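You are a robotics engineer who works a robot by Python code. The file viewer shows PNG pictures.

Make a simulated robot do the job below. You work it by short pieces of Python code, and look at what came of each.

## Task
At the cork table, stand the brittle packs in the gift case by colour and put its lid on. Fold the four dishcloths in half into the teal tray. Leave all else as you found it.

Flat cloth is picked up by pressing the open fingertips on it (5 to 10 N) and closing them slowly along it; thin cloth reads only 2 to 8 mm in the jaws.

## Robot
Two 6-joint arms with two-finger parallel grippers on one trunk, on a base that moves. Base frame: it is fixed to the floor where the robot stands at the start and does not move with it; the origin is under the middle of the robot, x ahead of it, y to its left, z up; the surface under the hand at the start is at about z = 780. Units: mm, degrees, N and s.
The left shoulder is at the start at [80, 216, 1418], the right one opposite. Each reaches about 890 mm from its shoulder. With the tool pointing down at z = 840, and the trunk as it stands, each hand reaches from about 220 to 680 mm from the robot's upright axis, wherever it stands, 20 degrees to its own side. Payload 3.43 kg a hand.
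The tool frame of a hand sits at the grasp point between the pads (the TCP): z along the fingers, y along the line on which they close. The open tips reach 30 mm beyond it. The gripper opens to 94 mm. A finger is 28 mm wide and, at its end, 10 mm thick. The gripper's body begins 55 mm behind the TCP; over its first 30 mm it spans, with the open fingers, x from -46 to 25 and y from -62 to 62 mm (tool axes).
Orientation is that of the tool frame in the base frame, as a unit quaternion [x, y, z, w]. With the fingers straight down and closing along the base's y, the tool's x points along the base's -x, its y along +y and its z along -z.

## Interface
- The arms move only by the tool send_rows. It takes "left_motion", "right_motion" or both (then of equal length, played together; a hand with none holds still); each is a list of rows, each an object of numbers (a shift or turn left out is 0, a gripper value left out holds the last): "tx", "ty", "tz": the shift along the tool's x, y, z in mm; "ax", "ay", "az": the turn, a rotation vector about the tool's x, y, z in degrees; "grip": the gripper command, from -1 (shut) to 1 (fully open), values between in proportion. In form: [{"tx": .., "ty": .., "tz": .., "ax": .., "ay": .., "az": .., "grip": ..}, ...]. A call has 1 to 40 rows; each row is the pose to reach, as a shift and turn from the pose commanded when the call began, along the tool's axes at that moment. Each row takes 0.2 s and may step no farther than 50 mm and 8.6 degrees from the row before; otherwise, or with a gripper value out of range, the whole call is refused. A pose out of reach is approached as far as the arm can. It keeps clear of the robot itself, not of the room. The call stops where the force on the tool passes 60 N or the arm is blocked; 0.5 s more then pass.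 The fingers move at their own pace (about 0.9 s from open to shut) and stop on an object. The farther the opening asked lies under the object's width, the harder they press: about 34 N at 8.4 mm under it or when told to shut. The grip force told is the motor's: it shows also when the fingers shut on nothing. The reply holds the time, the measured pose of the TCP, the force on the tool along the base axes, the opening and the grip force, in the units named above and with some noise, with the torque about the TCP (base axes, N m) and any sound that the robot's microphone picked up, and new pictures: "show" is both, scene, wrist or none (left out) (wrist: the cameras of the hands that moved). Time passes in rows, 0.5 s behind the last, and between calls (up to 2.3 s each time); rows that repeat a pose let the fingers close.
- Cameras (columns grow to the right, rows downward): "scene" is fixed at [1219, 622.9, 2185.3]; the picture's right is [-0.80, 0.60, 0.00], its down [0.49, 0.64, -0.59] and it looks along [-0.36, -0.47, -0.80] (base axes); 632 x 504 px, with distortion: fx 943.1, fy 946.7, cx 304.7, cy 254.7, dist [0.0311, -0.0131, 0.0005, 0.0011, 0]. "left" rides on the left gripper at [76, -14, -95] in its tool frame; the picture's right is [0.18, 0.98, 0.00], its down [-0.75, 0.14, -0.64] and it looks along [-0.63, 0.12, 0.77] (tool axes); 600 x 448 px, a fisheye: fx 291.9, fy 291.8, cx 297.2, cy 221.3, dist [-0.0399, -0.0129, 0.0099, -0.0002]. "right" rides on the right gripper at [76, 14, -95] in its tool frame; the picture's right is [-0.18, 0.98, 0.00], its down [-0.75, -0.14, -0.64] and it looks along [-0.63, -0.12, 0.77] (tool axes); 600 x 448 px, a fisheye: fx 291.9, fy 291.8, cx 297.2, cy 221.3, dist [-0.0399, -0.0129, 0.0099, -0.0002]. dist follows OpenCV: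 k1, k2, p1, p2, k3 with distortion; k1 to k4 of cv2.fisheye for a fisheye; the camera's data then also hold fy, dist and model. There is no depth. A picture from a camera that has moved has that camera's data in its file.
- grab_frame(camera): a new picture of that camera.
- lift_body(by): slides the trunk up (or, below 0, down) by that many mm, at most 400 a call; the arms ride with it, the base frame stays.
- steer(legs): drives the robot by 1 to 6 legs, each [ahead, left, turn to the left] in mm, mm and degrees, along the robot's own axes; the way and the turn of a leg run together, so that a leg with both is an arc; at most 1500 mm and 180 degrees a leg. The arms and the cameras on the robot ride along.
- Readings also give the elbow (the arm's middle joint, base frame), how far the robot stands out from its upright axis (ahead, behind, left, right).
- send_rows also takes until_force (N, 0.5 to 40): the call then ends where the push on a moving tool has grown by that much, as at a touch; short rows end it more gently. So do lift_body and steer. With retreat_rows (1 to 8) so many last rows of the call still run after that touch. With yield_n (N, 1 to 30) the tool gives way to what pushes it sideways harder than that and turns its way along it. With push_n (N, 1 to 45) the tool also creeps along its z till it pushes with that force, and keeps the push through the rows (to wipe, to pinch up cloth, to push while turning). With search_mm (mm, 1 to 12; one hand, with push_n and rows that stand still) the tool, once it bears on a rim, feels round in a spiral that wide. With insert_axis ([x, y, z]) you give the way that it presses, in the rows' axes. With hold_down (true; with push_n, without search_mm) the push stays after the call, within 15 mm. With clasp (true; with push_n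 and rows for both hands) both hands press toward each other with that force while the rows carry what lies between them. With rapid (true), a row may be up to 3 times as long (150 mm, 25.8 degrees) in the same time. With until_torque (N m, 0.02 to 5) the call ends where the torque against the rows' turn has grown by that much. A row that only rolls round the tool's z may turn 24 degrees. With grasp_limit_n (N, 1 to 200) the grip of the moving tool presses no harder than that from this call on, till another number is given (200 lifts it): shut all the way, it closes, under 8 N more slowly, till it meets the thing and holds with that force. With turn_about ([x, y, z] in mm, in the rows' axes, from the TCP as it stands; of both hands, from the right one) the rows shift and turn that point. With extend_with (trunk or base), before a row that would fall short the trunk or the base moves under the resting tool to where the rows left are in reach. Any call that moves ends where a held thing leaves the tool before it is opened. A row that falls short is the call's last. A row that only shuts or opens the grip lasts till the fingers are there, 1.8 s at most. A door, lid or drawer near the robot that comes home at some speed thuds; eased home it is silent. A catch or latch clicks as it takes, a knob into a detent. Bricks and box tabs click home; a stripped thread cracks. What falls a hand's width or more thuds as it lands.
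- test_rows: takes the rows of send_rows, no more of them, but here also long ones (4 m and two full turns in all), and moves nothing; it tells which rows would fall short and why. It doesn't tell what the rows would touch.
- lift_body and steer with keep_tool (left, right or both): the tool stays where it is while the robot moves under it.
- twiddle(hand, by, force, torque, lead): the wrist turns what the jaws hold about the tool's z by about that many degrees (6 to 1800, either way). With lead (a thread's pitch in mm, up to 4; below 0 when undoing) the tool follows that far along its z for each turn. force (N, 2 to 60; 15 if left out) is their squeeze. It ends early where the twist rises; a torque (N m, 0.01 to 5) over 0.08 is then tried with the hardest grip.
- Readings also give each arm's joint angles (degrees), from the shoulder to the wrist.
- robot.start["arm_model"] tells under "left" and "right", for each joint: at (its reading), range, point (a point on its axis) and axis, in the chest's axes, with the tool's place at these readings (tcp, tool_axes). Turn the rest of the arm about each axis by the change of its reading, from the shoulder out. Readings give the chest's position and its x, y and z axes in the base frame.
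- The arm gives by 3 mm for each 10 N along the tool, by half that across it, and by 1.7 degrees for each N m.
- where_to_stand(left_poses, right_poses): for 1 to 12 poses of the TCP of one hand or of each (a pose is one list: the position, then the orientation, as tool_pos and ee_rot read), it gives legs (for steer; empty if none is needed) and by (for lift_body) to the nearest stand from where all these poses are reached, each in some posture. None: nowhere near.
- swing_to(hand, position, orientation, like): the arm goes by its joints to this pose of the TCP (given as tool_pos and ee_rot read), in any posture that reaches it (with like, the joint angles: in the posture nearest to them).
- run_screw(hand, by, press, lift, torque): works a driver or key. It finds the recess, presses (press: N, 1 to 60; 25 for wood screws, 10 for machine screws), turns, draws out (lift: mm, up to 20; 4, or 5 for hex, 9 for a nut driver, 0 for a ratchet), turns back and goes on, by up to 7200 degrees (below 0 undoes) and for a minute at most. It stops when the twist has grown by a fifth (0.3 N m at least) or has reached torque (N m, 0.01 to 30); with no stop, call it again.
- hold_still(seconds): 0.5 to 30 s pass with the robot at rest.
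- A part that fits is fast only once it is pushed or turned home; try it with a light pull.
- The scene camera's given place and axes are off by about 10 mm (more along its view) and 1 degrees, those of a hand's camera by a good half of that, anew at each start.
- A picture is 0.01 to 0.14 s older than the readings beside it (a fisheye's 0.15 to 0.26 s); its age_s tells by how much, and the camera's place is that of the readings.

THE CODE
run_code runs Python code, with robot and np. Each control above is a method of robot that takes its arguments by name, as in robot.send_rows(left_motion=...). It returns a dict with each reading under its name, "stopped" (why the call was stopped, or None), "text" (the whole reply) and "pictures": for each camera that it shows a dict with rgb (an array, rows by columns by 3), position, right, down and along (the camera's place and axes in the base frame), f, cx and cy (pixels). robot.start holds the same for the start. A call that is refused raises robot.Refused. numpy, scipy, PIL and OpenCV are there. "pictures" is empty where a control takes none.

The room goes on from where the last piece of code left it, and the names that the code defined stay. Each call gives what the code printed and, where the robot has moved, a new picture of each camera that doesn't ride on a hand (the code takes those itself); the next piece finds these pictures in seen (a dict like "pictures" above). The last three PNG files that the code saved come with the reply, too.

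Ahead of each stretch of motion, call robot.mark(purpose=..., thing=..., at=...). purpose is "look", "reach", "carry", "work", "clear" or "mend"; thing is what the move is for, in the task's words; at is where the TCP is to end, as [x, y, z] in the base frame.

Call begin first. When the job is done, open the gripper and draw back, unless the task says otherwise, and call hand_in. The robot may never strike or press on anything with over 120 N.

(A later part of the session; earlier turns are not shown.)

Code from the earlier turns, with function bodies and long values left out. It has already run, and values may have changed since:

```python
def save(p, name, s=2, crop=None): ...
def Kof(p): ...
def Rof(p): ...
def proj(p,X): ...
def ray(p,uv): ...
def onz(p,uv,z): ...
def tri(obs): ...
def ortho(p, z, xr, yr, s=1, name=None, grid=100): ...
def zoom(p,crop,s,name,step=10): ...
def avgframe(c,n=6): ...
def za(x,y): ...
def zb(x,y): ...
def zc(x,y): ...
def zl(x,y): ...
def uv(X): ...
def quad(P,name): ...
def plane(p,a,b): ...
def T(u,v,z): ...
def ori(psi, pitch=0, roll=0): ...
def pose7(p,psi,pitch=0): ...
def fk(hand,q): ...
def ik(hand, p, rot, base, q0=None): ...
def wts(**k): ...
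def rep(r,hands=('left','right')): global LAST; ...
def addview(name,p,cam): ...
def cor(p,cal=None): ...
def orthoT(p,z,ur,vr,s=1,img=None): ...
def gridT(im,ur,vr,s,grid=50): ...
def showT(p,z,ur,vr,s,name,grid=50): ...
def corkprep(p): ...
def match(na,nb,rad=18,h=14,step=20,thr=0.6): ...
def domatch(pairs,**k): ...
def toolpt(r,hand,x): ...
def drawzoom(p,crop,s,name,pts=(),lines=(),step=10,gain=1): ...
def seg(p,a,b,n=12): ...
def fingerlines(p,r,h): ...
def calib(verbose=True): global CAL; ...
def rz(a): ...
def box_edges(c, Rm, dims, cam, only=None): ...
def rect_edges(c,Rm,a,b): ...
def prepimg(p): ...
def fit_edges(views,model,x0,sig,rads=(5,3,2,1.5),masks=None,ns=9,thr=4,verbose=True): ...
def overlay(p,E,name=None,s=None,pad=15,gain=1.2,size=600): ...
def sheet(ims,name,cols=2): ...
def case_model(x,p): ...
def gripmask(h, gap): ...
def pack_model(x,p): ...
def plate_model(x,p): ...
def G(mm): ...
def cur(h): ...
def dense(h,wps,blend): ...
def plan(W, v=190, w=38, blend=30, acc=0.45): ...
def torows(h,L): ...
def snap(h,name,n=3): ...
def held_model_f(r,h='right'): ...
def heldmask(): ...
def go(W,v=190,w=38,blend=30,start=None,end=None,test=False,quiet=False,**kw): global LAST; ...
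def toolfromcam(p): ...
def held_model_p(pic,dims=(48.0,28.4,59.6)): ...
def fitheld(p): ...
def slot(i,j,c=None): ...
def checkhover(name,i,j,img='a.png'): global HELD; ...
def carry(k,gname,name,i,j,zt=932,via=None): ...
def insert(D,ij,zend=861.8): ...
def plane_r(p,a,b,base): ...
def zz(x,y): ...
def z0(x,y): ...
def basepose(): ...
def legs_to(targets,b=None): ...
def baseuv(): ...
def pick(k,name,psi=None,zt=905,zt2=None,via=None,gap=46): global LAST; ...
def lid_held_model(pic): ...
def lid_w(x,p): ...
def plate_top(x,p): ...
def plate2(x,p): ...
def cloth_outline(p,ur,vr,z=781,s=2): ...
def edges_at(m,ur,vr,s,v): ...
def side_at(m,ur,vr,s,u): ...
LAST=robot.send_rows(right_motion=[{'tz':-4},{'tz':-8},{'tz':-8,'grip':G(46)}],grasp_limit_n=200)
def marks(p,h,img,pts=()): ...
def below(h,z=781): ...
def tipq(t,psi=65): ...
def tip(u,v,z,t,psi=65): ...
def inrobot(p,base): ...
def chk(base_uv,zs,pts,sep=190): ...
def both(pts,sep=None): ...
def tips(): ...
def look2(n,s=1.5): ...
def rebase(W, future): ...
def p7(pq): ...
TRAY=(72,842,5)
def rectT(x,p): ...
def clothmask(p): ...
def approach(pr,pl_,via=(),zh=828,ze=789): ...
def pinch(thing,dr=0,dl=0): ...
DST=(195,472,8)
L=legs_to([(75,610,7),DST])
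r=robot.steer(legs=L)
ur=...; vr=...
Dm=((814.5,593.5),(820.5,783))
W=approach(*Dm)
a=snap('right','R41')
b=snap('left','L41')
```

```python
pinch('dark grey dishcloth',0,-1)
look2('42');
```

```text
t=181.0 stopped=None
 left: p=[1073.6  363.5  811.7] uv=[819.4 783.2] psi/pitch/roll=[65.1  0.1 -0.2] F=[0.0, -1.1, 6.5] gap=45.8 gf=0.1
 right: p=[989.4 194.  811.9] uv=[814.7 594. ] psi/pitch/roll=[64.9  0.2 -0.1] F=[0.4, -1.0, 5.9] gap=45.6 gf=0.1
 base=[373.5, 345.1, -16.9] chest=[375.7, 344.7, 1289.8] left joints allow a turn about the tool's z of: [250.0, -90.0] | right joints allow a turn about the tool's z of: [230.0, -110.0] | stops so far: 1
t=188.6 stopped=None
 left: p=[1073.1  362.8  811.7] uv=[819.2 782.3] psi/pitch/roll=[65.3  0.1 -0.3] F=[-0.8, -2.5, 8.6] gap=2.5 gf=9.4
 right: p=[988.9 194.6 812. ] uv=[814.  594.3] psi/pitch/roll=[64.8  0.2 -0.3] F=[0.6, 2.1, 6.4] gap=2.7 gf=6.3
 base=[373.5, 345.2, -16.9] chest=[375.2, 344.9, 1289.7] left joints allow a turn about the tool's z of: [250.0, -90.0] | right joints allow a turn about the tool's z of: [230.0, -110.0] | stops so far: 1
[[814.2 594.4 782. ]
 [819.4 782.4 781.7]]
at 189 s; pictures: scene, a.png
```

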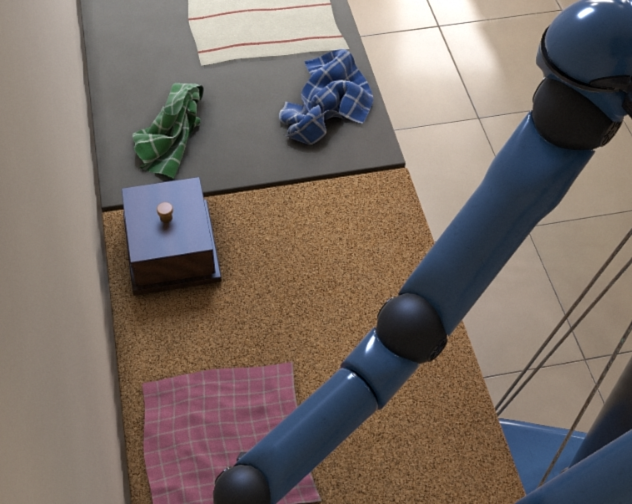

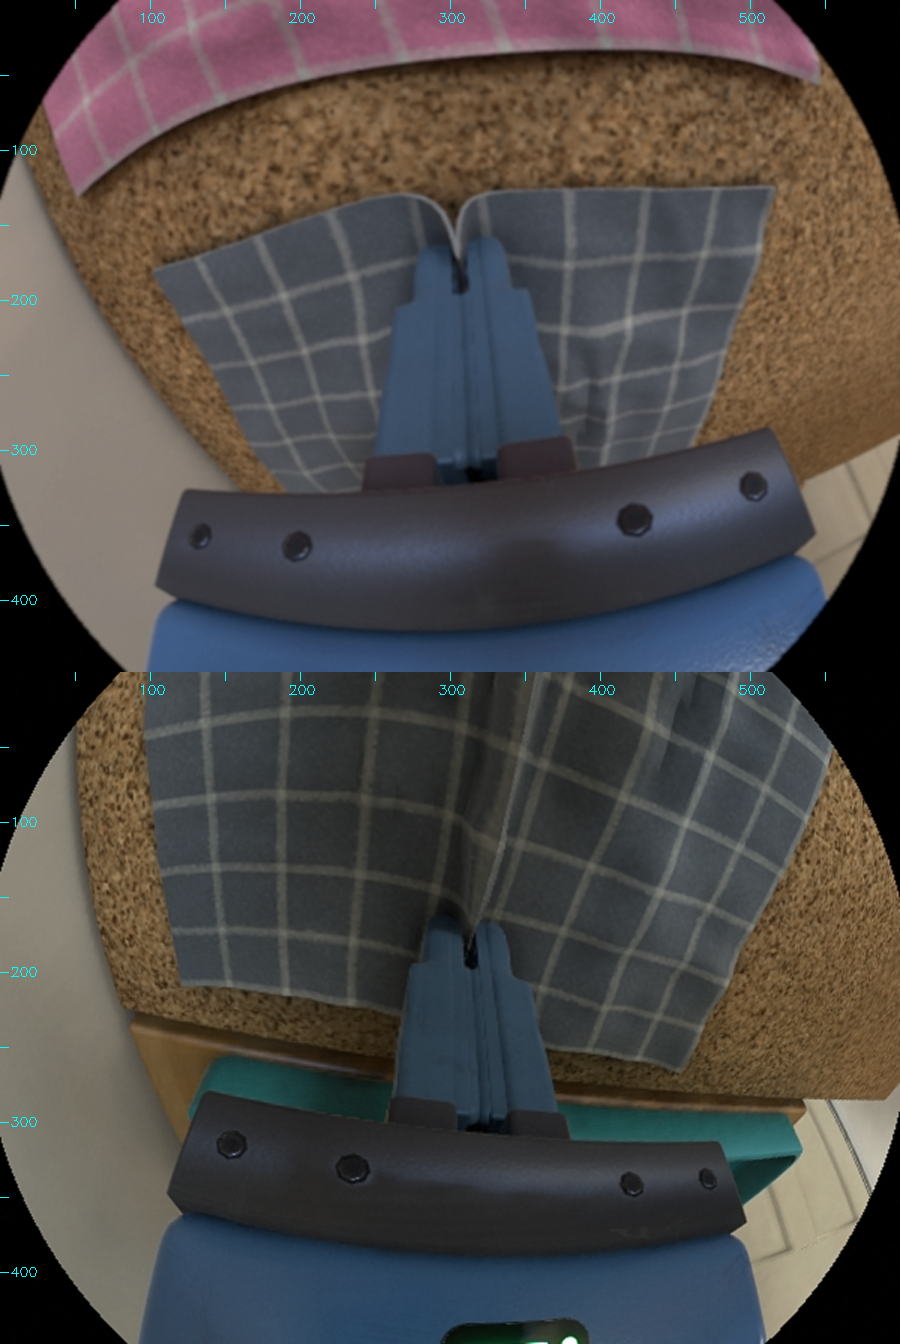

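```python
robot.mark(purpose='carry',thing='dark grey dishcloth',at=list(tip(622,915,800,28)[0]))
W1=both([(817,688,890,13,None,110)],188); W2=rebase(both([(738,1009,960,35,None,130)],188),TRAY)
W={h:W1[h]+W2[h] for h in W1}; print([uv(W[h][1][0]) for h in W])
go(W,blend=30,test=True)
go(W,blend=30,start=[0],end=[None]); print(tips())
look2('43');
```

```text
[array([[838.2, 579.1, 984.6]]), array([[828. , 766.8, 984.6]])]
11 rows: every row is in reach
t=191.4 stopped=None
 right: p=[1006.   170.3  980.7] uv=[839.8 579.5] psi/pitch/roll=[ 68.4  -0.3 -34.7] F=[-0.1, 1.4, 1.2] gap=2.7 gf=6.3
 left: p=[1075.8  345.7  981.6] uv=[828.9 768. ] psi/pitch/roll=[ 67.8  -0.3 -34.6] F=[-1.3, -0.9, -0.4] gap=2.5 gf=9.5
 base=[373.5, 345.2, -16.9] chest=[376.7, 344.8, 1289.7] left joints allow a turn about the tool's z of: [250.0, -80.0] | right joints allow a turn about the tool's z of: [230.0, -110.0] | stops so far: 1
[[856.8 580.4 956. ]
 [845.9 768.7 956.9]]
at 192 s; pictures: scene, a.png
```

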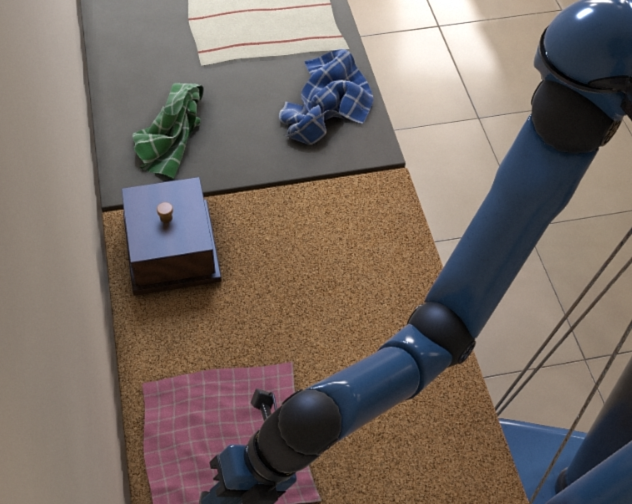

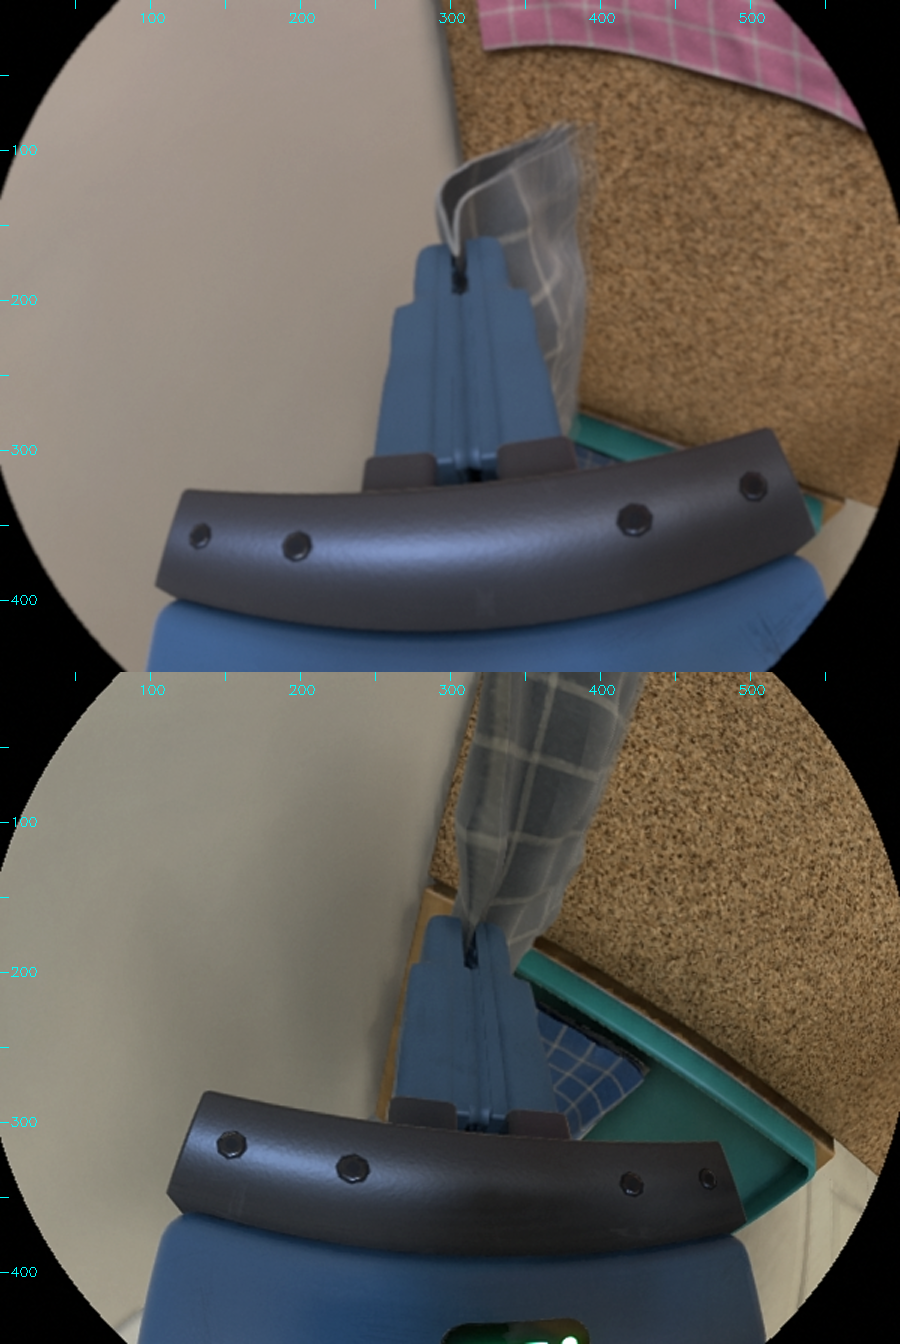

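```python
L=legs_to([(75,610,7),TRAY]); print(L)
r=robot.steer(legs=L); rep(r); print(baseuv(),tips())
if r['stopped'] is None:
    rep(robot.hold_still(seconds=1.0)); print(tips())
    look2('44')
    W=both([(738,1009,925,38,None,80),(726,1009,897,38,None,70),(697,1009,866,38,None,70),(653,1009,829,37,None,70),(617,1009,802,35,None,60)],188.8)
    go(W,blend=14,test=True)
```

```text
[[-101.5, 153.0, -1.09], [21.3, 231.1, -2.0]]
t=196.4 stopped=None
 left: p=[1118.3  695.5  981.4] uv=[ 719.6 1103. ] psi/pitch/roll=[ 64.7   0.1 -34.6] F=[-1.2, -0.2, 0.5] gap=2.5 gf=9.5
 right: p=[1039.   524.1  981. ] uv=[720.2 914.1] psi/pitch/roll=[ 65.3  -0.2 -34.6] F=[1.7, 1.4, 0.9] gap=2.7 gf=5.8
 base=[421.5, 734.2, -19.9] chest=[420.0, 731.2, 1289.7] stops so far: 1
[ 71.6 840.2   5.1] [[ 737.2  914.1  956.3]
 [ 736.6 1102.9  956.7]]
t=197.7 stopped=None
 left: p=[1119.5  697.4  980.7] uv=[ 719.9 1105.2] psi/pitch/roll=[ 64.7   0.  -34.6] F=[-1.3, 0.7, -0.2] gap=2.5 gf=9.0
 right: p=[1040.2  526.2  980.7] uv=[720.4 916.5] psi/pitch/roll=[ 65.3  -0.4 -34.6] F=[0.7, 1.2, 0.8] gap=2.7 gf=6.4
 base=[421.5, 734.2, -19.9] chest=[421.6, 733.8, 1289.7] stops so far: 1
[[ 737.4  916.5  956. ]
 [ 736.9 1105.1  956. ]]
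18 rows: every row is in reach
at 198 s; pictures: scene, a.png
```

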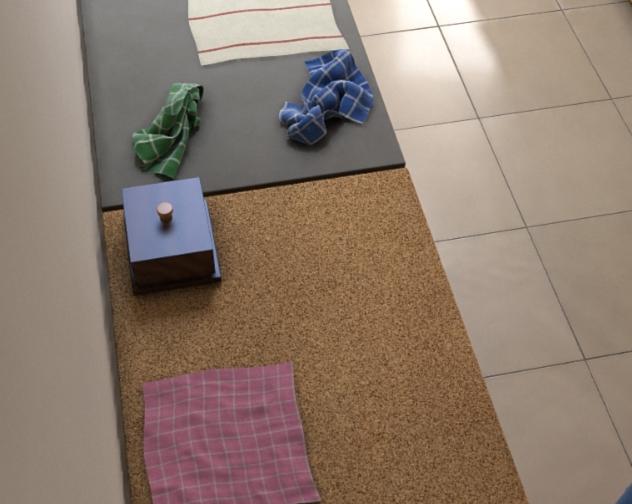

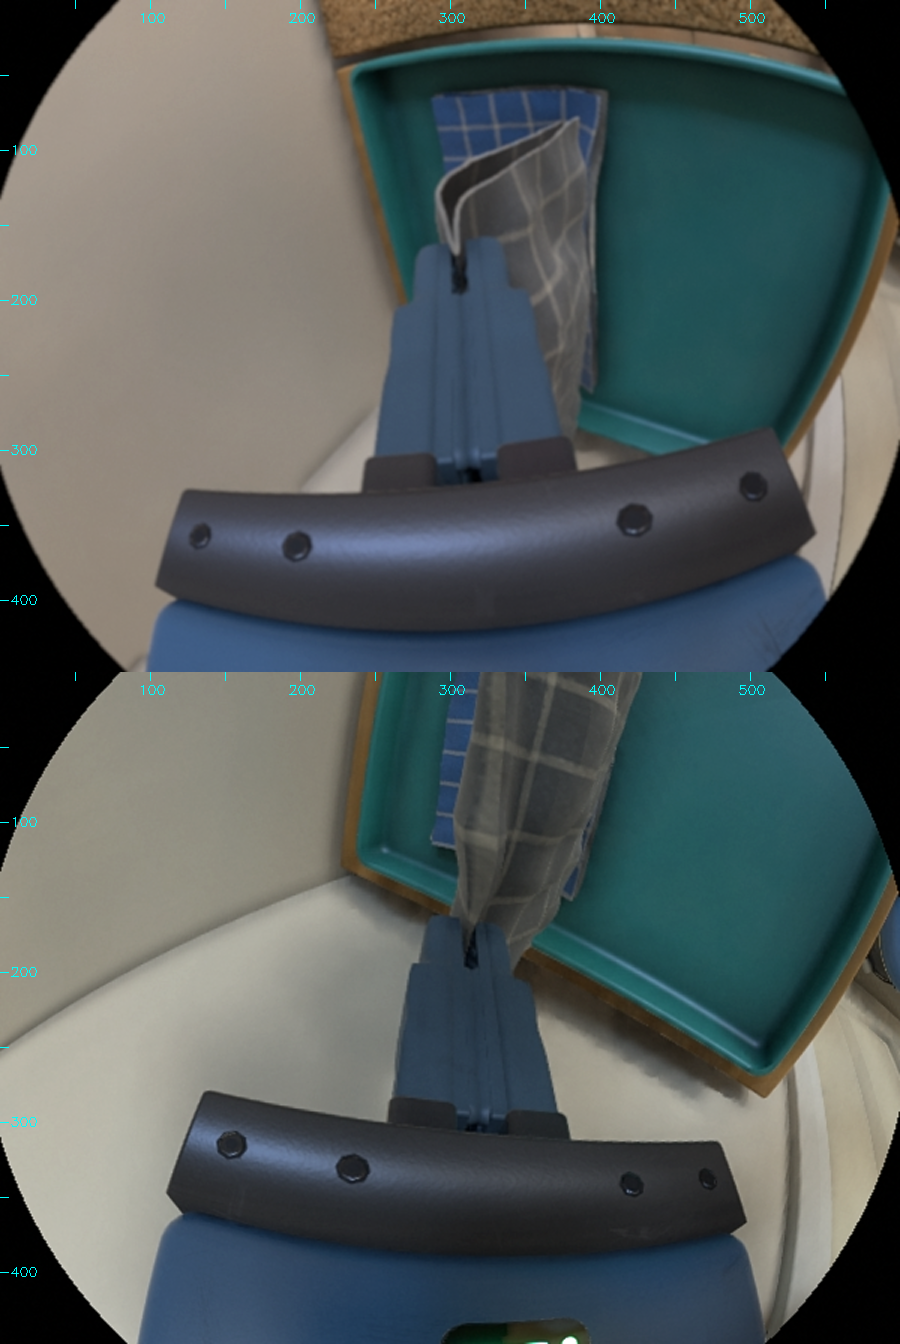

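```python
go(W,blend=14,end=[None]); print(tips())
look2('45');
```

```text
t=201.8 stopped=None
 right: p=[930.  575.8 826.5] uv=[599.5 914.9] psi/pitch/roll=[ 64.9   0.2 -35.3] F=[1.8, 0.4, 3.3] gap=2.7 gf=5.8
 left: p=[1009.3  746.3  826.5] uv=[ 599.3 1102.9] psi/pitch/roll=[ 65.2   0.1 -35.5] F=[0.0, -0.8, 1.8] gap=2.5 gf=9.4
 base=[421.5, 734.2, -19.9] chest=[421.5, 734.0, 1289.7] left joints allow a turn about the tool's z of: [250.0, -80.0] | right joints allow a turn about the tool's z of: [220.0, -120.0] | stops so far: 1
[[ 616.9  914.9  802. ]
 [ 616.7 1103.   802.1]]
at 202 s; pictures: scene, a.png
```

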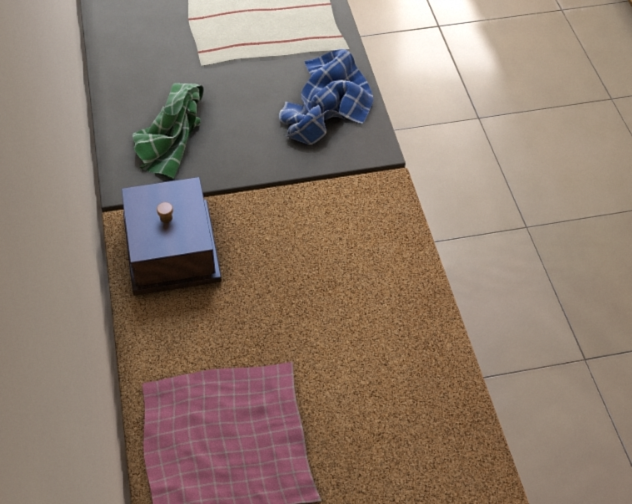

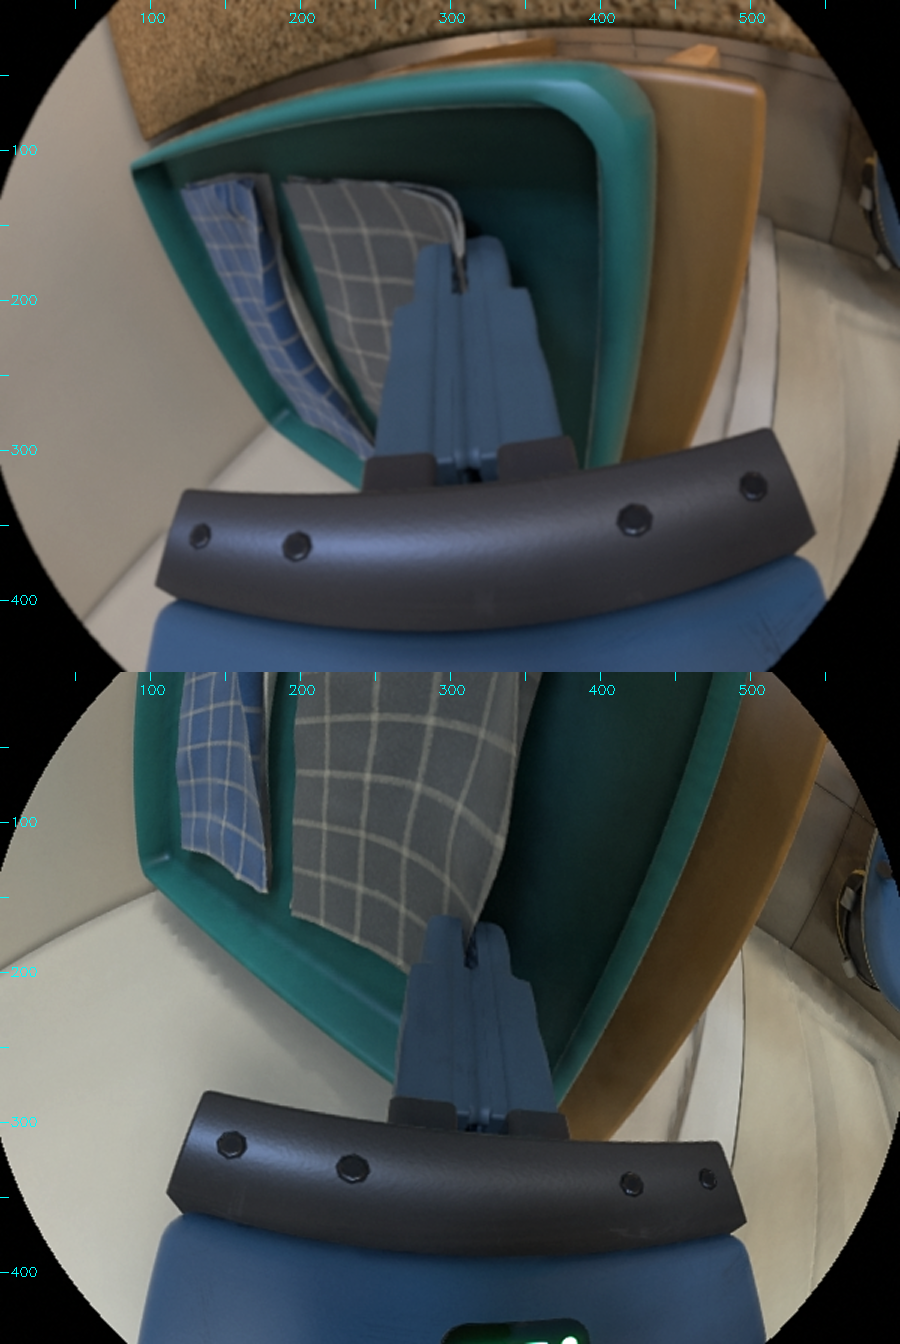

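```python
BST=(205,400,0)
W1=both([(594,1009,836,35,None,70),(605,990,885,28,46,110)],189); W2=rebase(both([(805,398,895,20,46,150)],190),BST)
W={h:W1[h]+W2[h] for h in W1}; print([uv(W[h][-1][0]) for h in W])
robot.mark(purpose='clear',thing='dark grey dishcloth',at=list(W['right'][-1][0]))
go(W,blend=[15,35],start=[20],test=True)
go(W,blend=[15,35],start=[20],end=[None,None]); print(tips())
a,b=look2('46')
ur=(550,940);vr=(840,1180)
sheet([gridT(orthoT(cor(p),789,ur,vr,1.8),ur,vr,1.8,50) for p in (a,b)],'b.png')
```

```text
[array([[667.8, 798.8, 923.2]]), array([[651. , 988.1, 923.2]])]
13 rows: every row is in reach
t=205.6 stopped=None
 right: p=[943.4 441.6 923.1] uv=[668.4 798.9] psi/pitch/roll=[ 70.   -0.2 -19.8] F=[0.3, 2.4, 1.2] gap=45.8 gf=0.1
 left: p=[1008.8  620.6  923.4] uv=[652.  988.8] psi/pitch/roll=[ 69.9   0.2 -19.5] F=[-1.8, 0.2, 0.2] gap=45.6 gf=0.0
 base=[421.5, 734.3, -19.9] chest=[421.6, 734.0, 1289.7] left joints allow a turn about the tool's z of: [270.0, -70.0] | right joints allow a turn about the tool's z of: [250.0, -90.0] | stops so far: 1
[[678.5 799.7 894.9]
 [662.  989.7 895.1]]
at 206 s; pictures: scene, a.png, b.png
```

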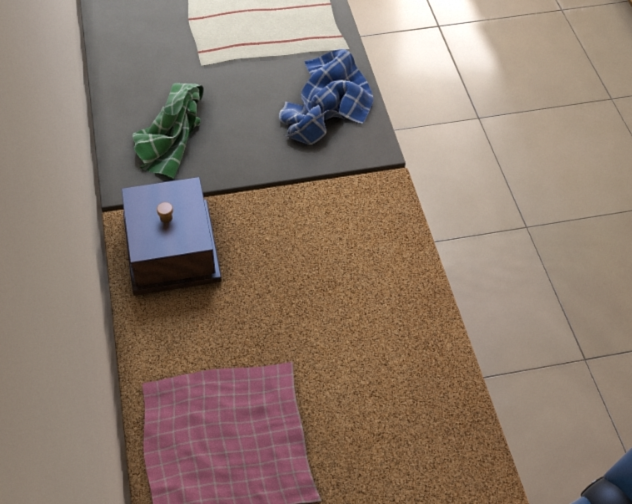

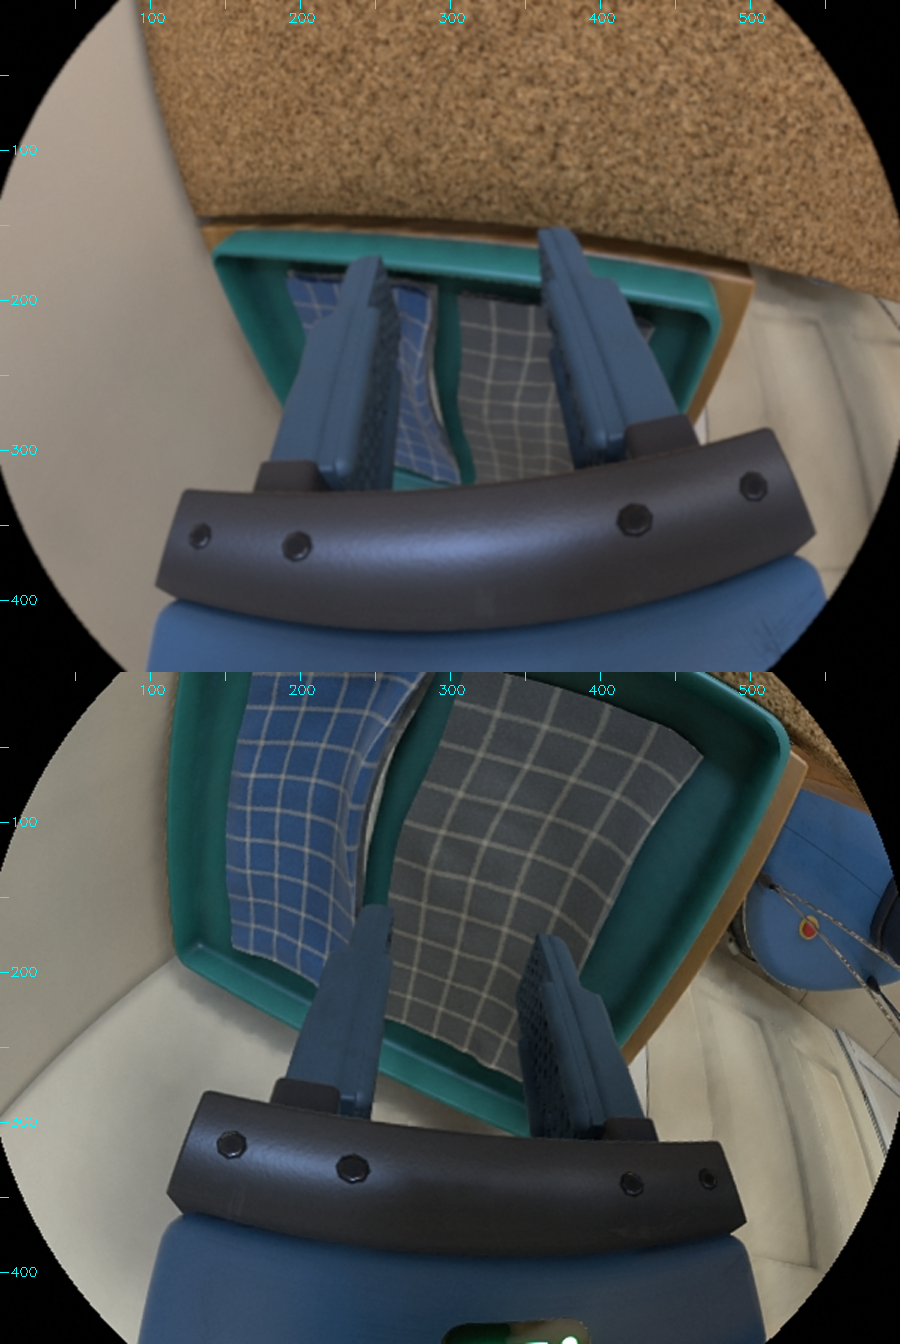

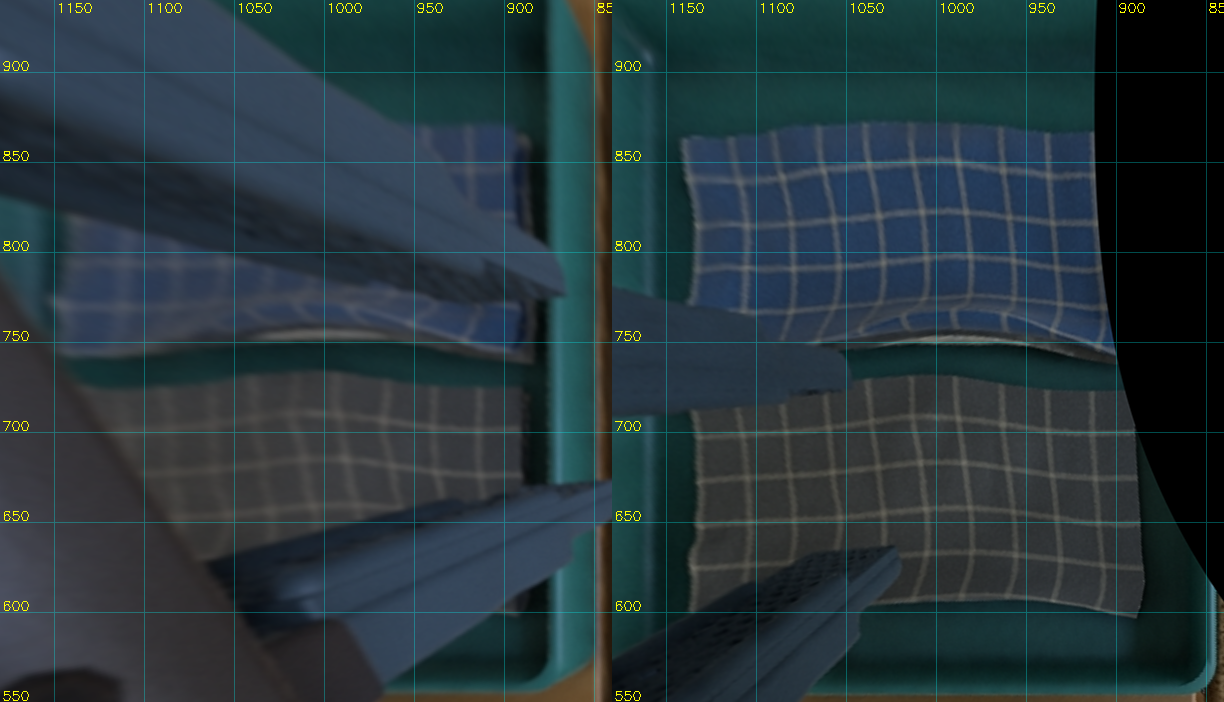

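```python
Bm=((814.5,303.5),(820,493))
robot.mark(purpose='reach',thing='pink dishcloth',at=list(T(814.5,303.5,812)))
L=legs_to([(75,600,2),BST]); print(L)
r=robot.steer(legs=L); rep(r); print(baseuv(),tips())
if r['stopped'] is None:
    rep(robot.hold_still(seconds=0.5))
    W=approach(*Bm); go(W,blend=22,test=True)
    go(W,blend=22,end=[None,None]); print(tips())
    a=snap('right','R47');b=snap('left','L47')
    sheet([marks(a,'right',None,[below('right',783)]),marks(b,'left',None,[below('left',783)])],'a.png',1)
```

```text
[[-11.9, -243.2, -3.07], [126.5, -202.2, -2.0]]
t=209.4 stopped=None
 left: p=[931.5 111.1 922.7] uv=[797.3 494.4] psi/pitch/roll=[ 64.6   0.1 -19.5] F=[0.1, 0.8, 0.2] gap=45.6 gf=0.1
 right: p=[850.6 -61.4 922.5] uv=[796.9 303.8] psi/pitch/roll=[ 64.9  -0.1 -19.6] F=[-0.3, 1.8, 2.0] gap=45.8 gf=0.1
 base=[357.7, 277.7, -25.0] chest=[356.8, 276.0, 1289.7] stops so far: 1
[206.7 400.9  -0.1] [[806.9 303.8 894.2]
 [807.3 494.3 894.4]]
t=209.9 stopped=None
 left: p=[931.6 112.2 922.9] uv=[796.9 495.4] psi/pitch/roll=[ 64.6   0.1 -19.5] F=[0.5, 0.0, 0.3] gap=45.6 gf=0.2
 right: p=[850.7 -60.3 922.8] uv=[796.5 304.9] psi/pitch/roll=[ 64.9  -0.1 -19.6] F=[-0.1, 0.0, 1.2] gap=45.8 gf=0.0
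 base=[357.7, 277.8, -24.9] chest=[356.8, 277.1, 1289.7] stops so far: 1
8 rows: every row is in reach
t=212.0 stopped=None
 right: p=[866.3 -68.9 819.2] uv=[814.3 303.7] psi/pitch/roll=[65.  -0.1 -0.1] F=[-0.2, 0.2, 1.4] gap=45.8 gf=0.1
 left: p=[951.4 100.6 819.2] uv=[819.7 493.3] psi/pitch/roll=[65.1 -0.2  0.1] F=[-0.9, 0.1, 1.5] gap=45.6 gf=0.1
 base=[357.7, 277.8, -24.9] chest=[356.6, 277.7, 1289.7] left joints allow a turn about the tool's z of: [270.0, -60.0] | right joints allow a turn about the tool's z of: [250.0, -90.0] | stops so far: 1
[[814.3 303.6 789.2]
 [819.7 493.2 789.2]]
at 212 s; pictures: scene, a.png
```

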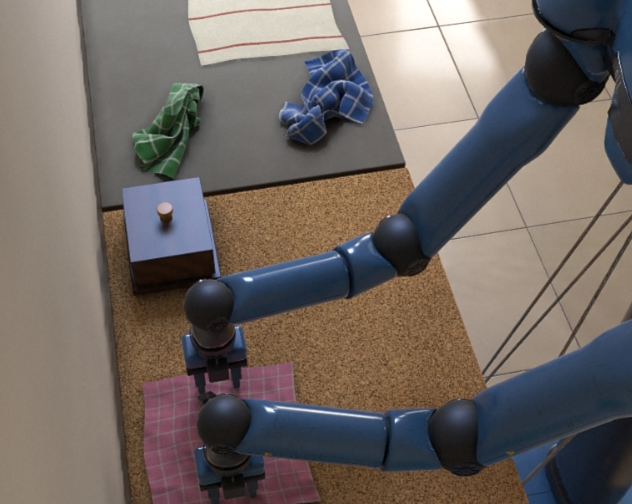

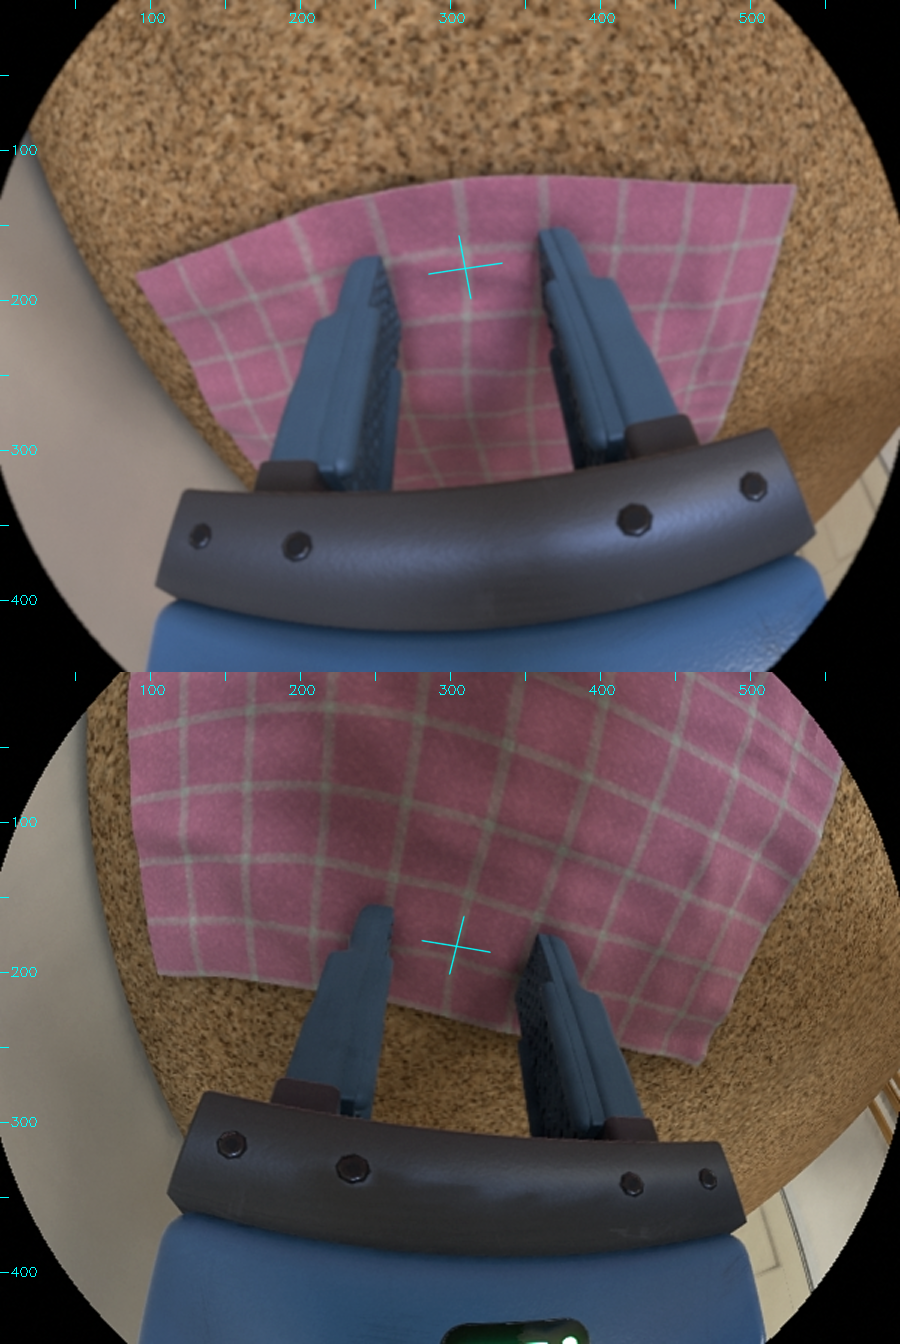

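```python
pinch('pink dishcloth',0,0)
look2('48');
```

```text
t=213.6 stopped=None
 left: p=[951.5 100.5 811.8] uv=[819.9 493.2] psi/pitch/roll=[65.1 -0.1 -0.1] F=[-0.2, -0.6, 6.9] gap=45.6 gf=0.6
 right: p=[866.5 -68.9 811.8] uv=[814.4 303.8] psi/pitch/roll=[65.  -0.2 -0.1] F=[-0.2, 0.4, 6.4] gap=45.8 gf=0.1
 base=[357.7, 277.8, -24.9] chest=[355.7, 278.0, 1289.8] left joints allow a turn about the tool's z of: [270.0, -60.0] | right joints allow a turn about the tool's z of: [250.0, -90.0] | stops so far: 1
t=221.2 stopped=None
 left: p=[950.5 100.5 811.7] uv=[819.  492.8] psi/pitch/roll=[65.  -0.2 -0.1] F=[-1.3, -2.0, 7.2] gap=2.3 gf=34.1
 right: p=[866.7 -67.8 812. ] uv=[814.2 304.8] psi/pitch/roll=[65.1  0.1 -0.3] F=[0.5, 1.6, 8.3] gap=2.9 gf=7.0
 base=[357.7, 277.8, -24.9] chest=[355.1, 278.4, 1289.8] left joints allow a turn about the tool's z of: [270.0, -60.0] | right joints allow a turn about the tool's z of: [250.0, -90.0] | stops so far: 1
[[814.3 304.9 782. ]
 [819.  492.7 781.7]]
at 221 s; pictures: scene, a.png
```

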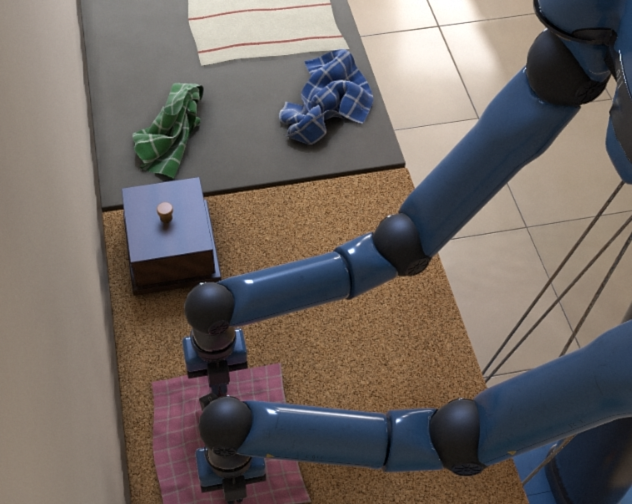

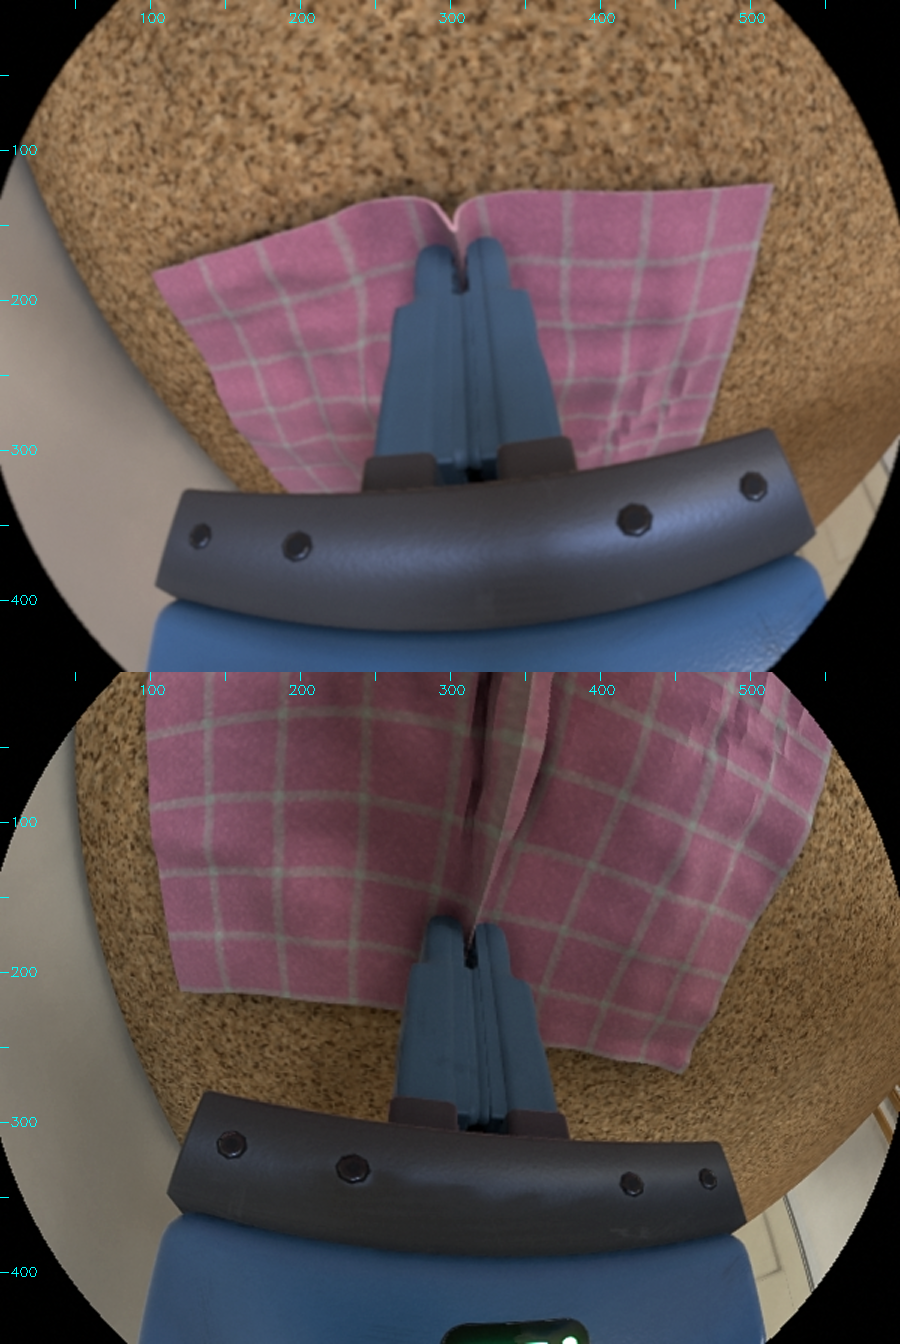

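```python
robot.mark(purpose='carry',thing='pink dishcloth',at=list(tip(617,915,807,35)[0]))
W1=both([(817,398.7,915,18,None,110)],188.3); W2=rebase(both([(735,1009,960,35,None,130)],188.3),TRAY)
W={h:W1[h]+W2[h] for h in W1}; print([uv(W[h][1][0]) for h in W])
go(W,blend=25,test=True)
go(W,blend=25,start=[0],end=[None]); print(tips())
look2('49');
```

```text
[array([[853.9, 418.2, 984.6]]), array([[870.4, 605.8, 984.6]])]
14 rows: every row is in reach
t=225.7 stopped=None
 right: p=[951.8  16.5 980.7] uv=[855.7 417.2] psi/pitch/roll=[ 59.8  -0.2 -34.5] F=[1.9, 3.1, 1.5] gap=2.7 gf=6.5
 left: p=[1045.7  180.3  980.5] uv=[871.5 605.3] psi/pitch/roll=[ 60.2  -0.1 -34.8] F=[-2.7, -1.7, 0.7] gap=2.3 gf=34.0
 base=[357.7, 277.8, -24.9] chest=[356.8, 277.6, 1289.7] left joints allow a turn about the tool's z of: [250.0, -80.0] | right joints allow a turn about the tool's z of: [230.0, -110.0] | stops so far: 1
[[872.6 415.6 956. ]
 [888.6 603.9 955.9]]
at 227 s; pictures: scene, a.png
```

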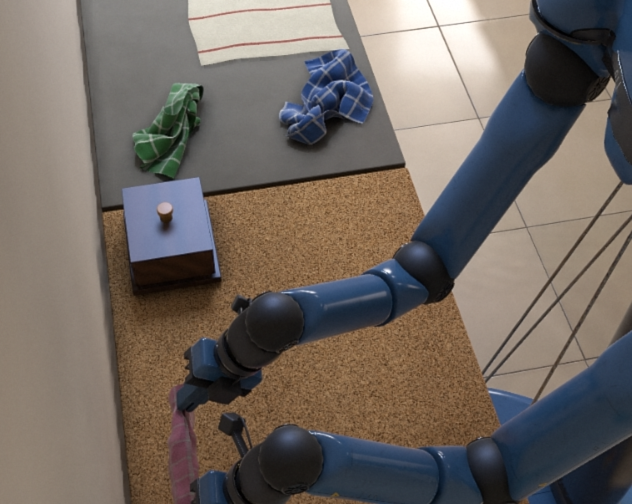

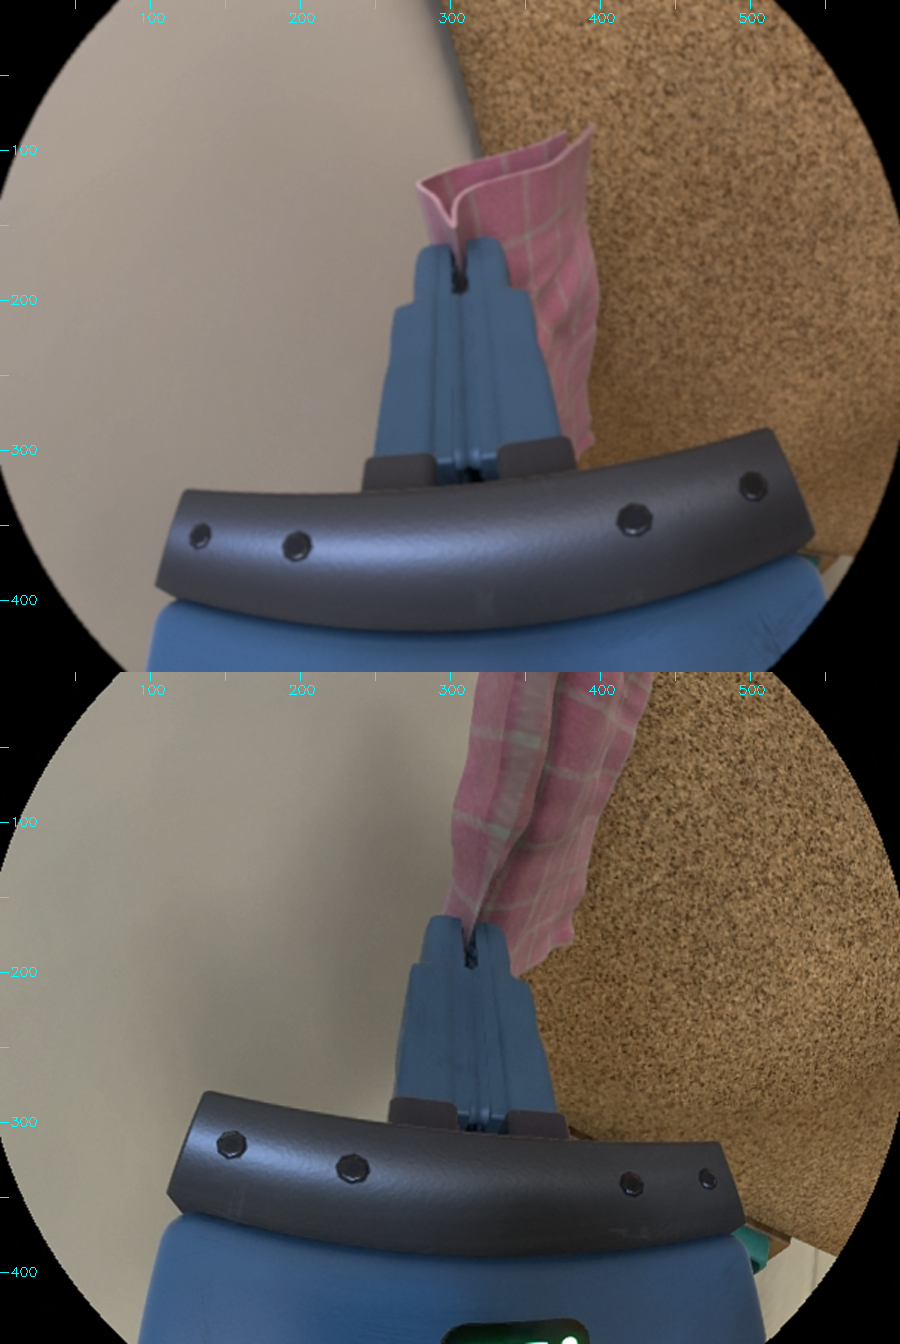

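```python
L=legs_to([(75,600,2),TRAY]); print(L)
r=robot.steer(legs=L); rep(r); print(baseuv(),tips())
if r['stopped'] is None:
    rep(robot.hold_still(seconds=1.0)); print(tips())
    W=both([(734,1009,930,38,None,80),(722,1009,902,38,None,70),(694,1009,871,38,None,70),(650,1009,833,37,None,70),(614,1009,806,35,None,60)],188.5)
    if min(LAST['left_finger_gap'],LAST['right_finger_gap'])>1.8:
        look2('50'); import shutil; shutil.copy('a.png','b.png')
        go(W,blend=14,test=True)
```

```text
[[-127.6, 199.9, 2.03], [11.8, 241.8, 3.0]]
t=230.7 stopped=None
 left: p=[1114.9  699.1  980.7] uv=[ 715.  1104.8] psi/pitch/roll=[ 65.3   0.  -34.7] F=[-3.5, -1.2, 2.0] gap=2.3 gf=33.7
 right: p=[1035.8  527.4  980.6] uv=[715.9 915.7] psi/pitch/roll=[ 64.9  -0.2 -34.6] F=[2.0, 3.5, 1.6] gap=2.7 gf=6.5
 base=[423.2, 735.2, -19.7] chest=[420.1, 733.8, 1289.7] stops so far: 1
[ 70.6 842.6   5.1] [[ 732.9  915.6  955.9]
 [ 732.1 1104.9  956. ]]
t=231.8 stopped=None
 left: p=[1114.8  698.5  980.8] uv=[ 715.2 1104.2] psi/pitch/roll=[ 65.3   0.1 -34.7] F=[-3.1, -1.5, 1.6] gap=2.3 gf=33.8
 right: p=[1035.6  526.8  980.6] uv=[715.9 915.1] psi/pitch/roll=[ 64.9  -0.2 -34.5] F=[1.4, 3.8, 1.5] gap=2.7 gf=6.2
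 base=[423.1, 735.0, -19.7] chest=[420.0, 733.4, 1289.7] stops so far: 1
[[ 732.9  915.   955.9]
 [ 732.3 1104.3  956.1]]
17 rows: every row is in reach
at 232 s; pictures: scene, a.png, b.png
```

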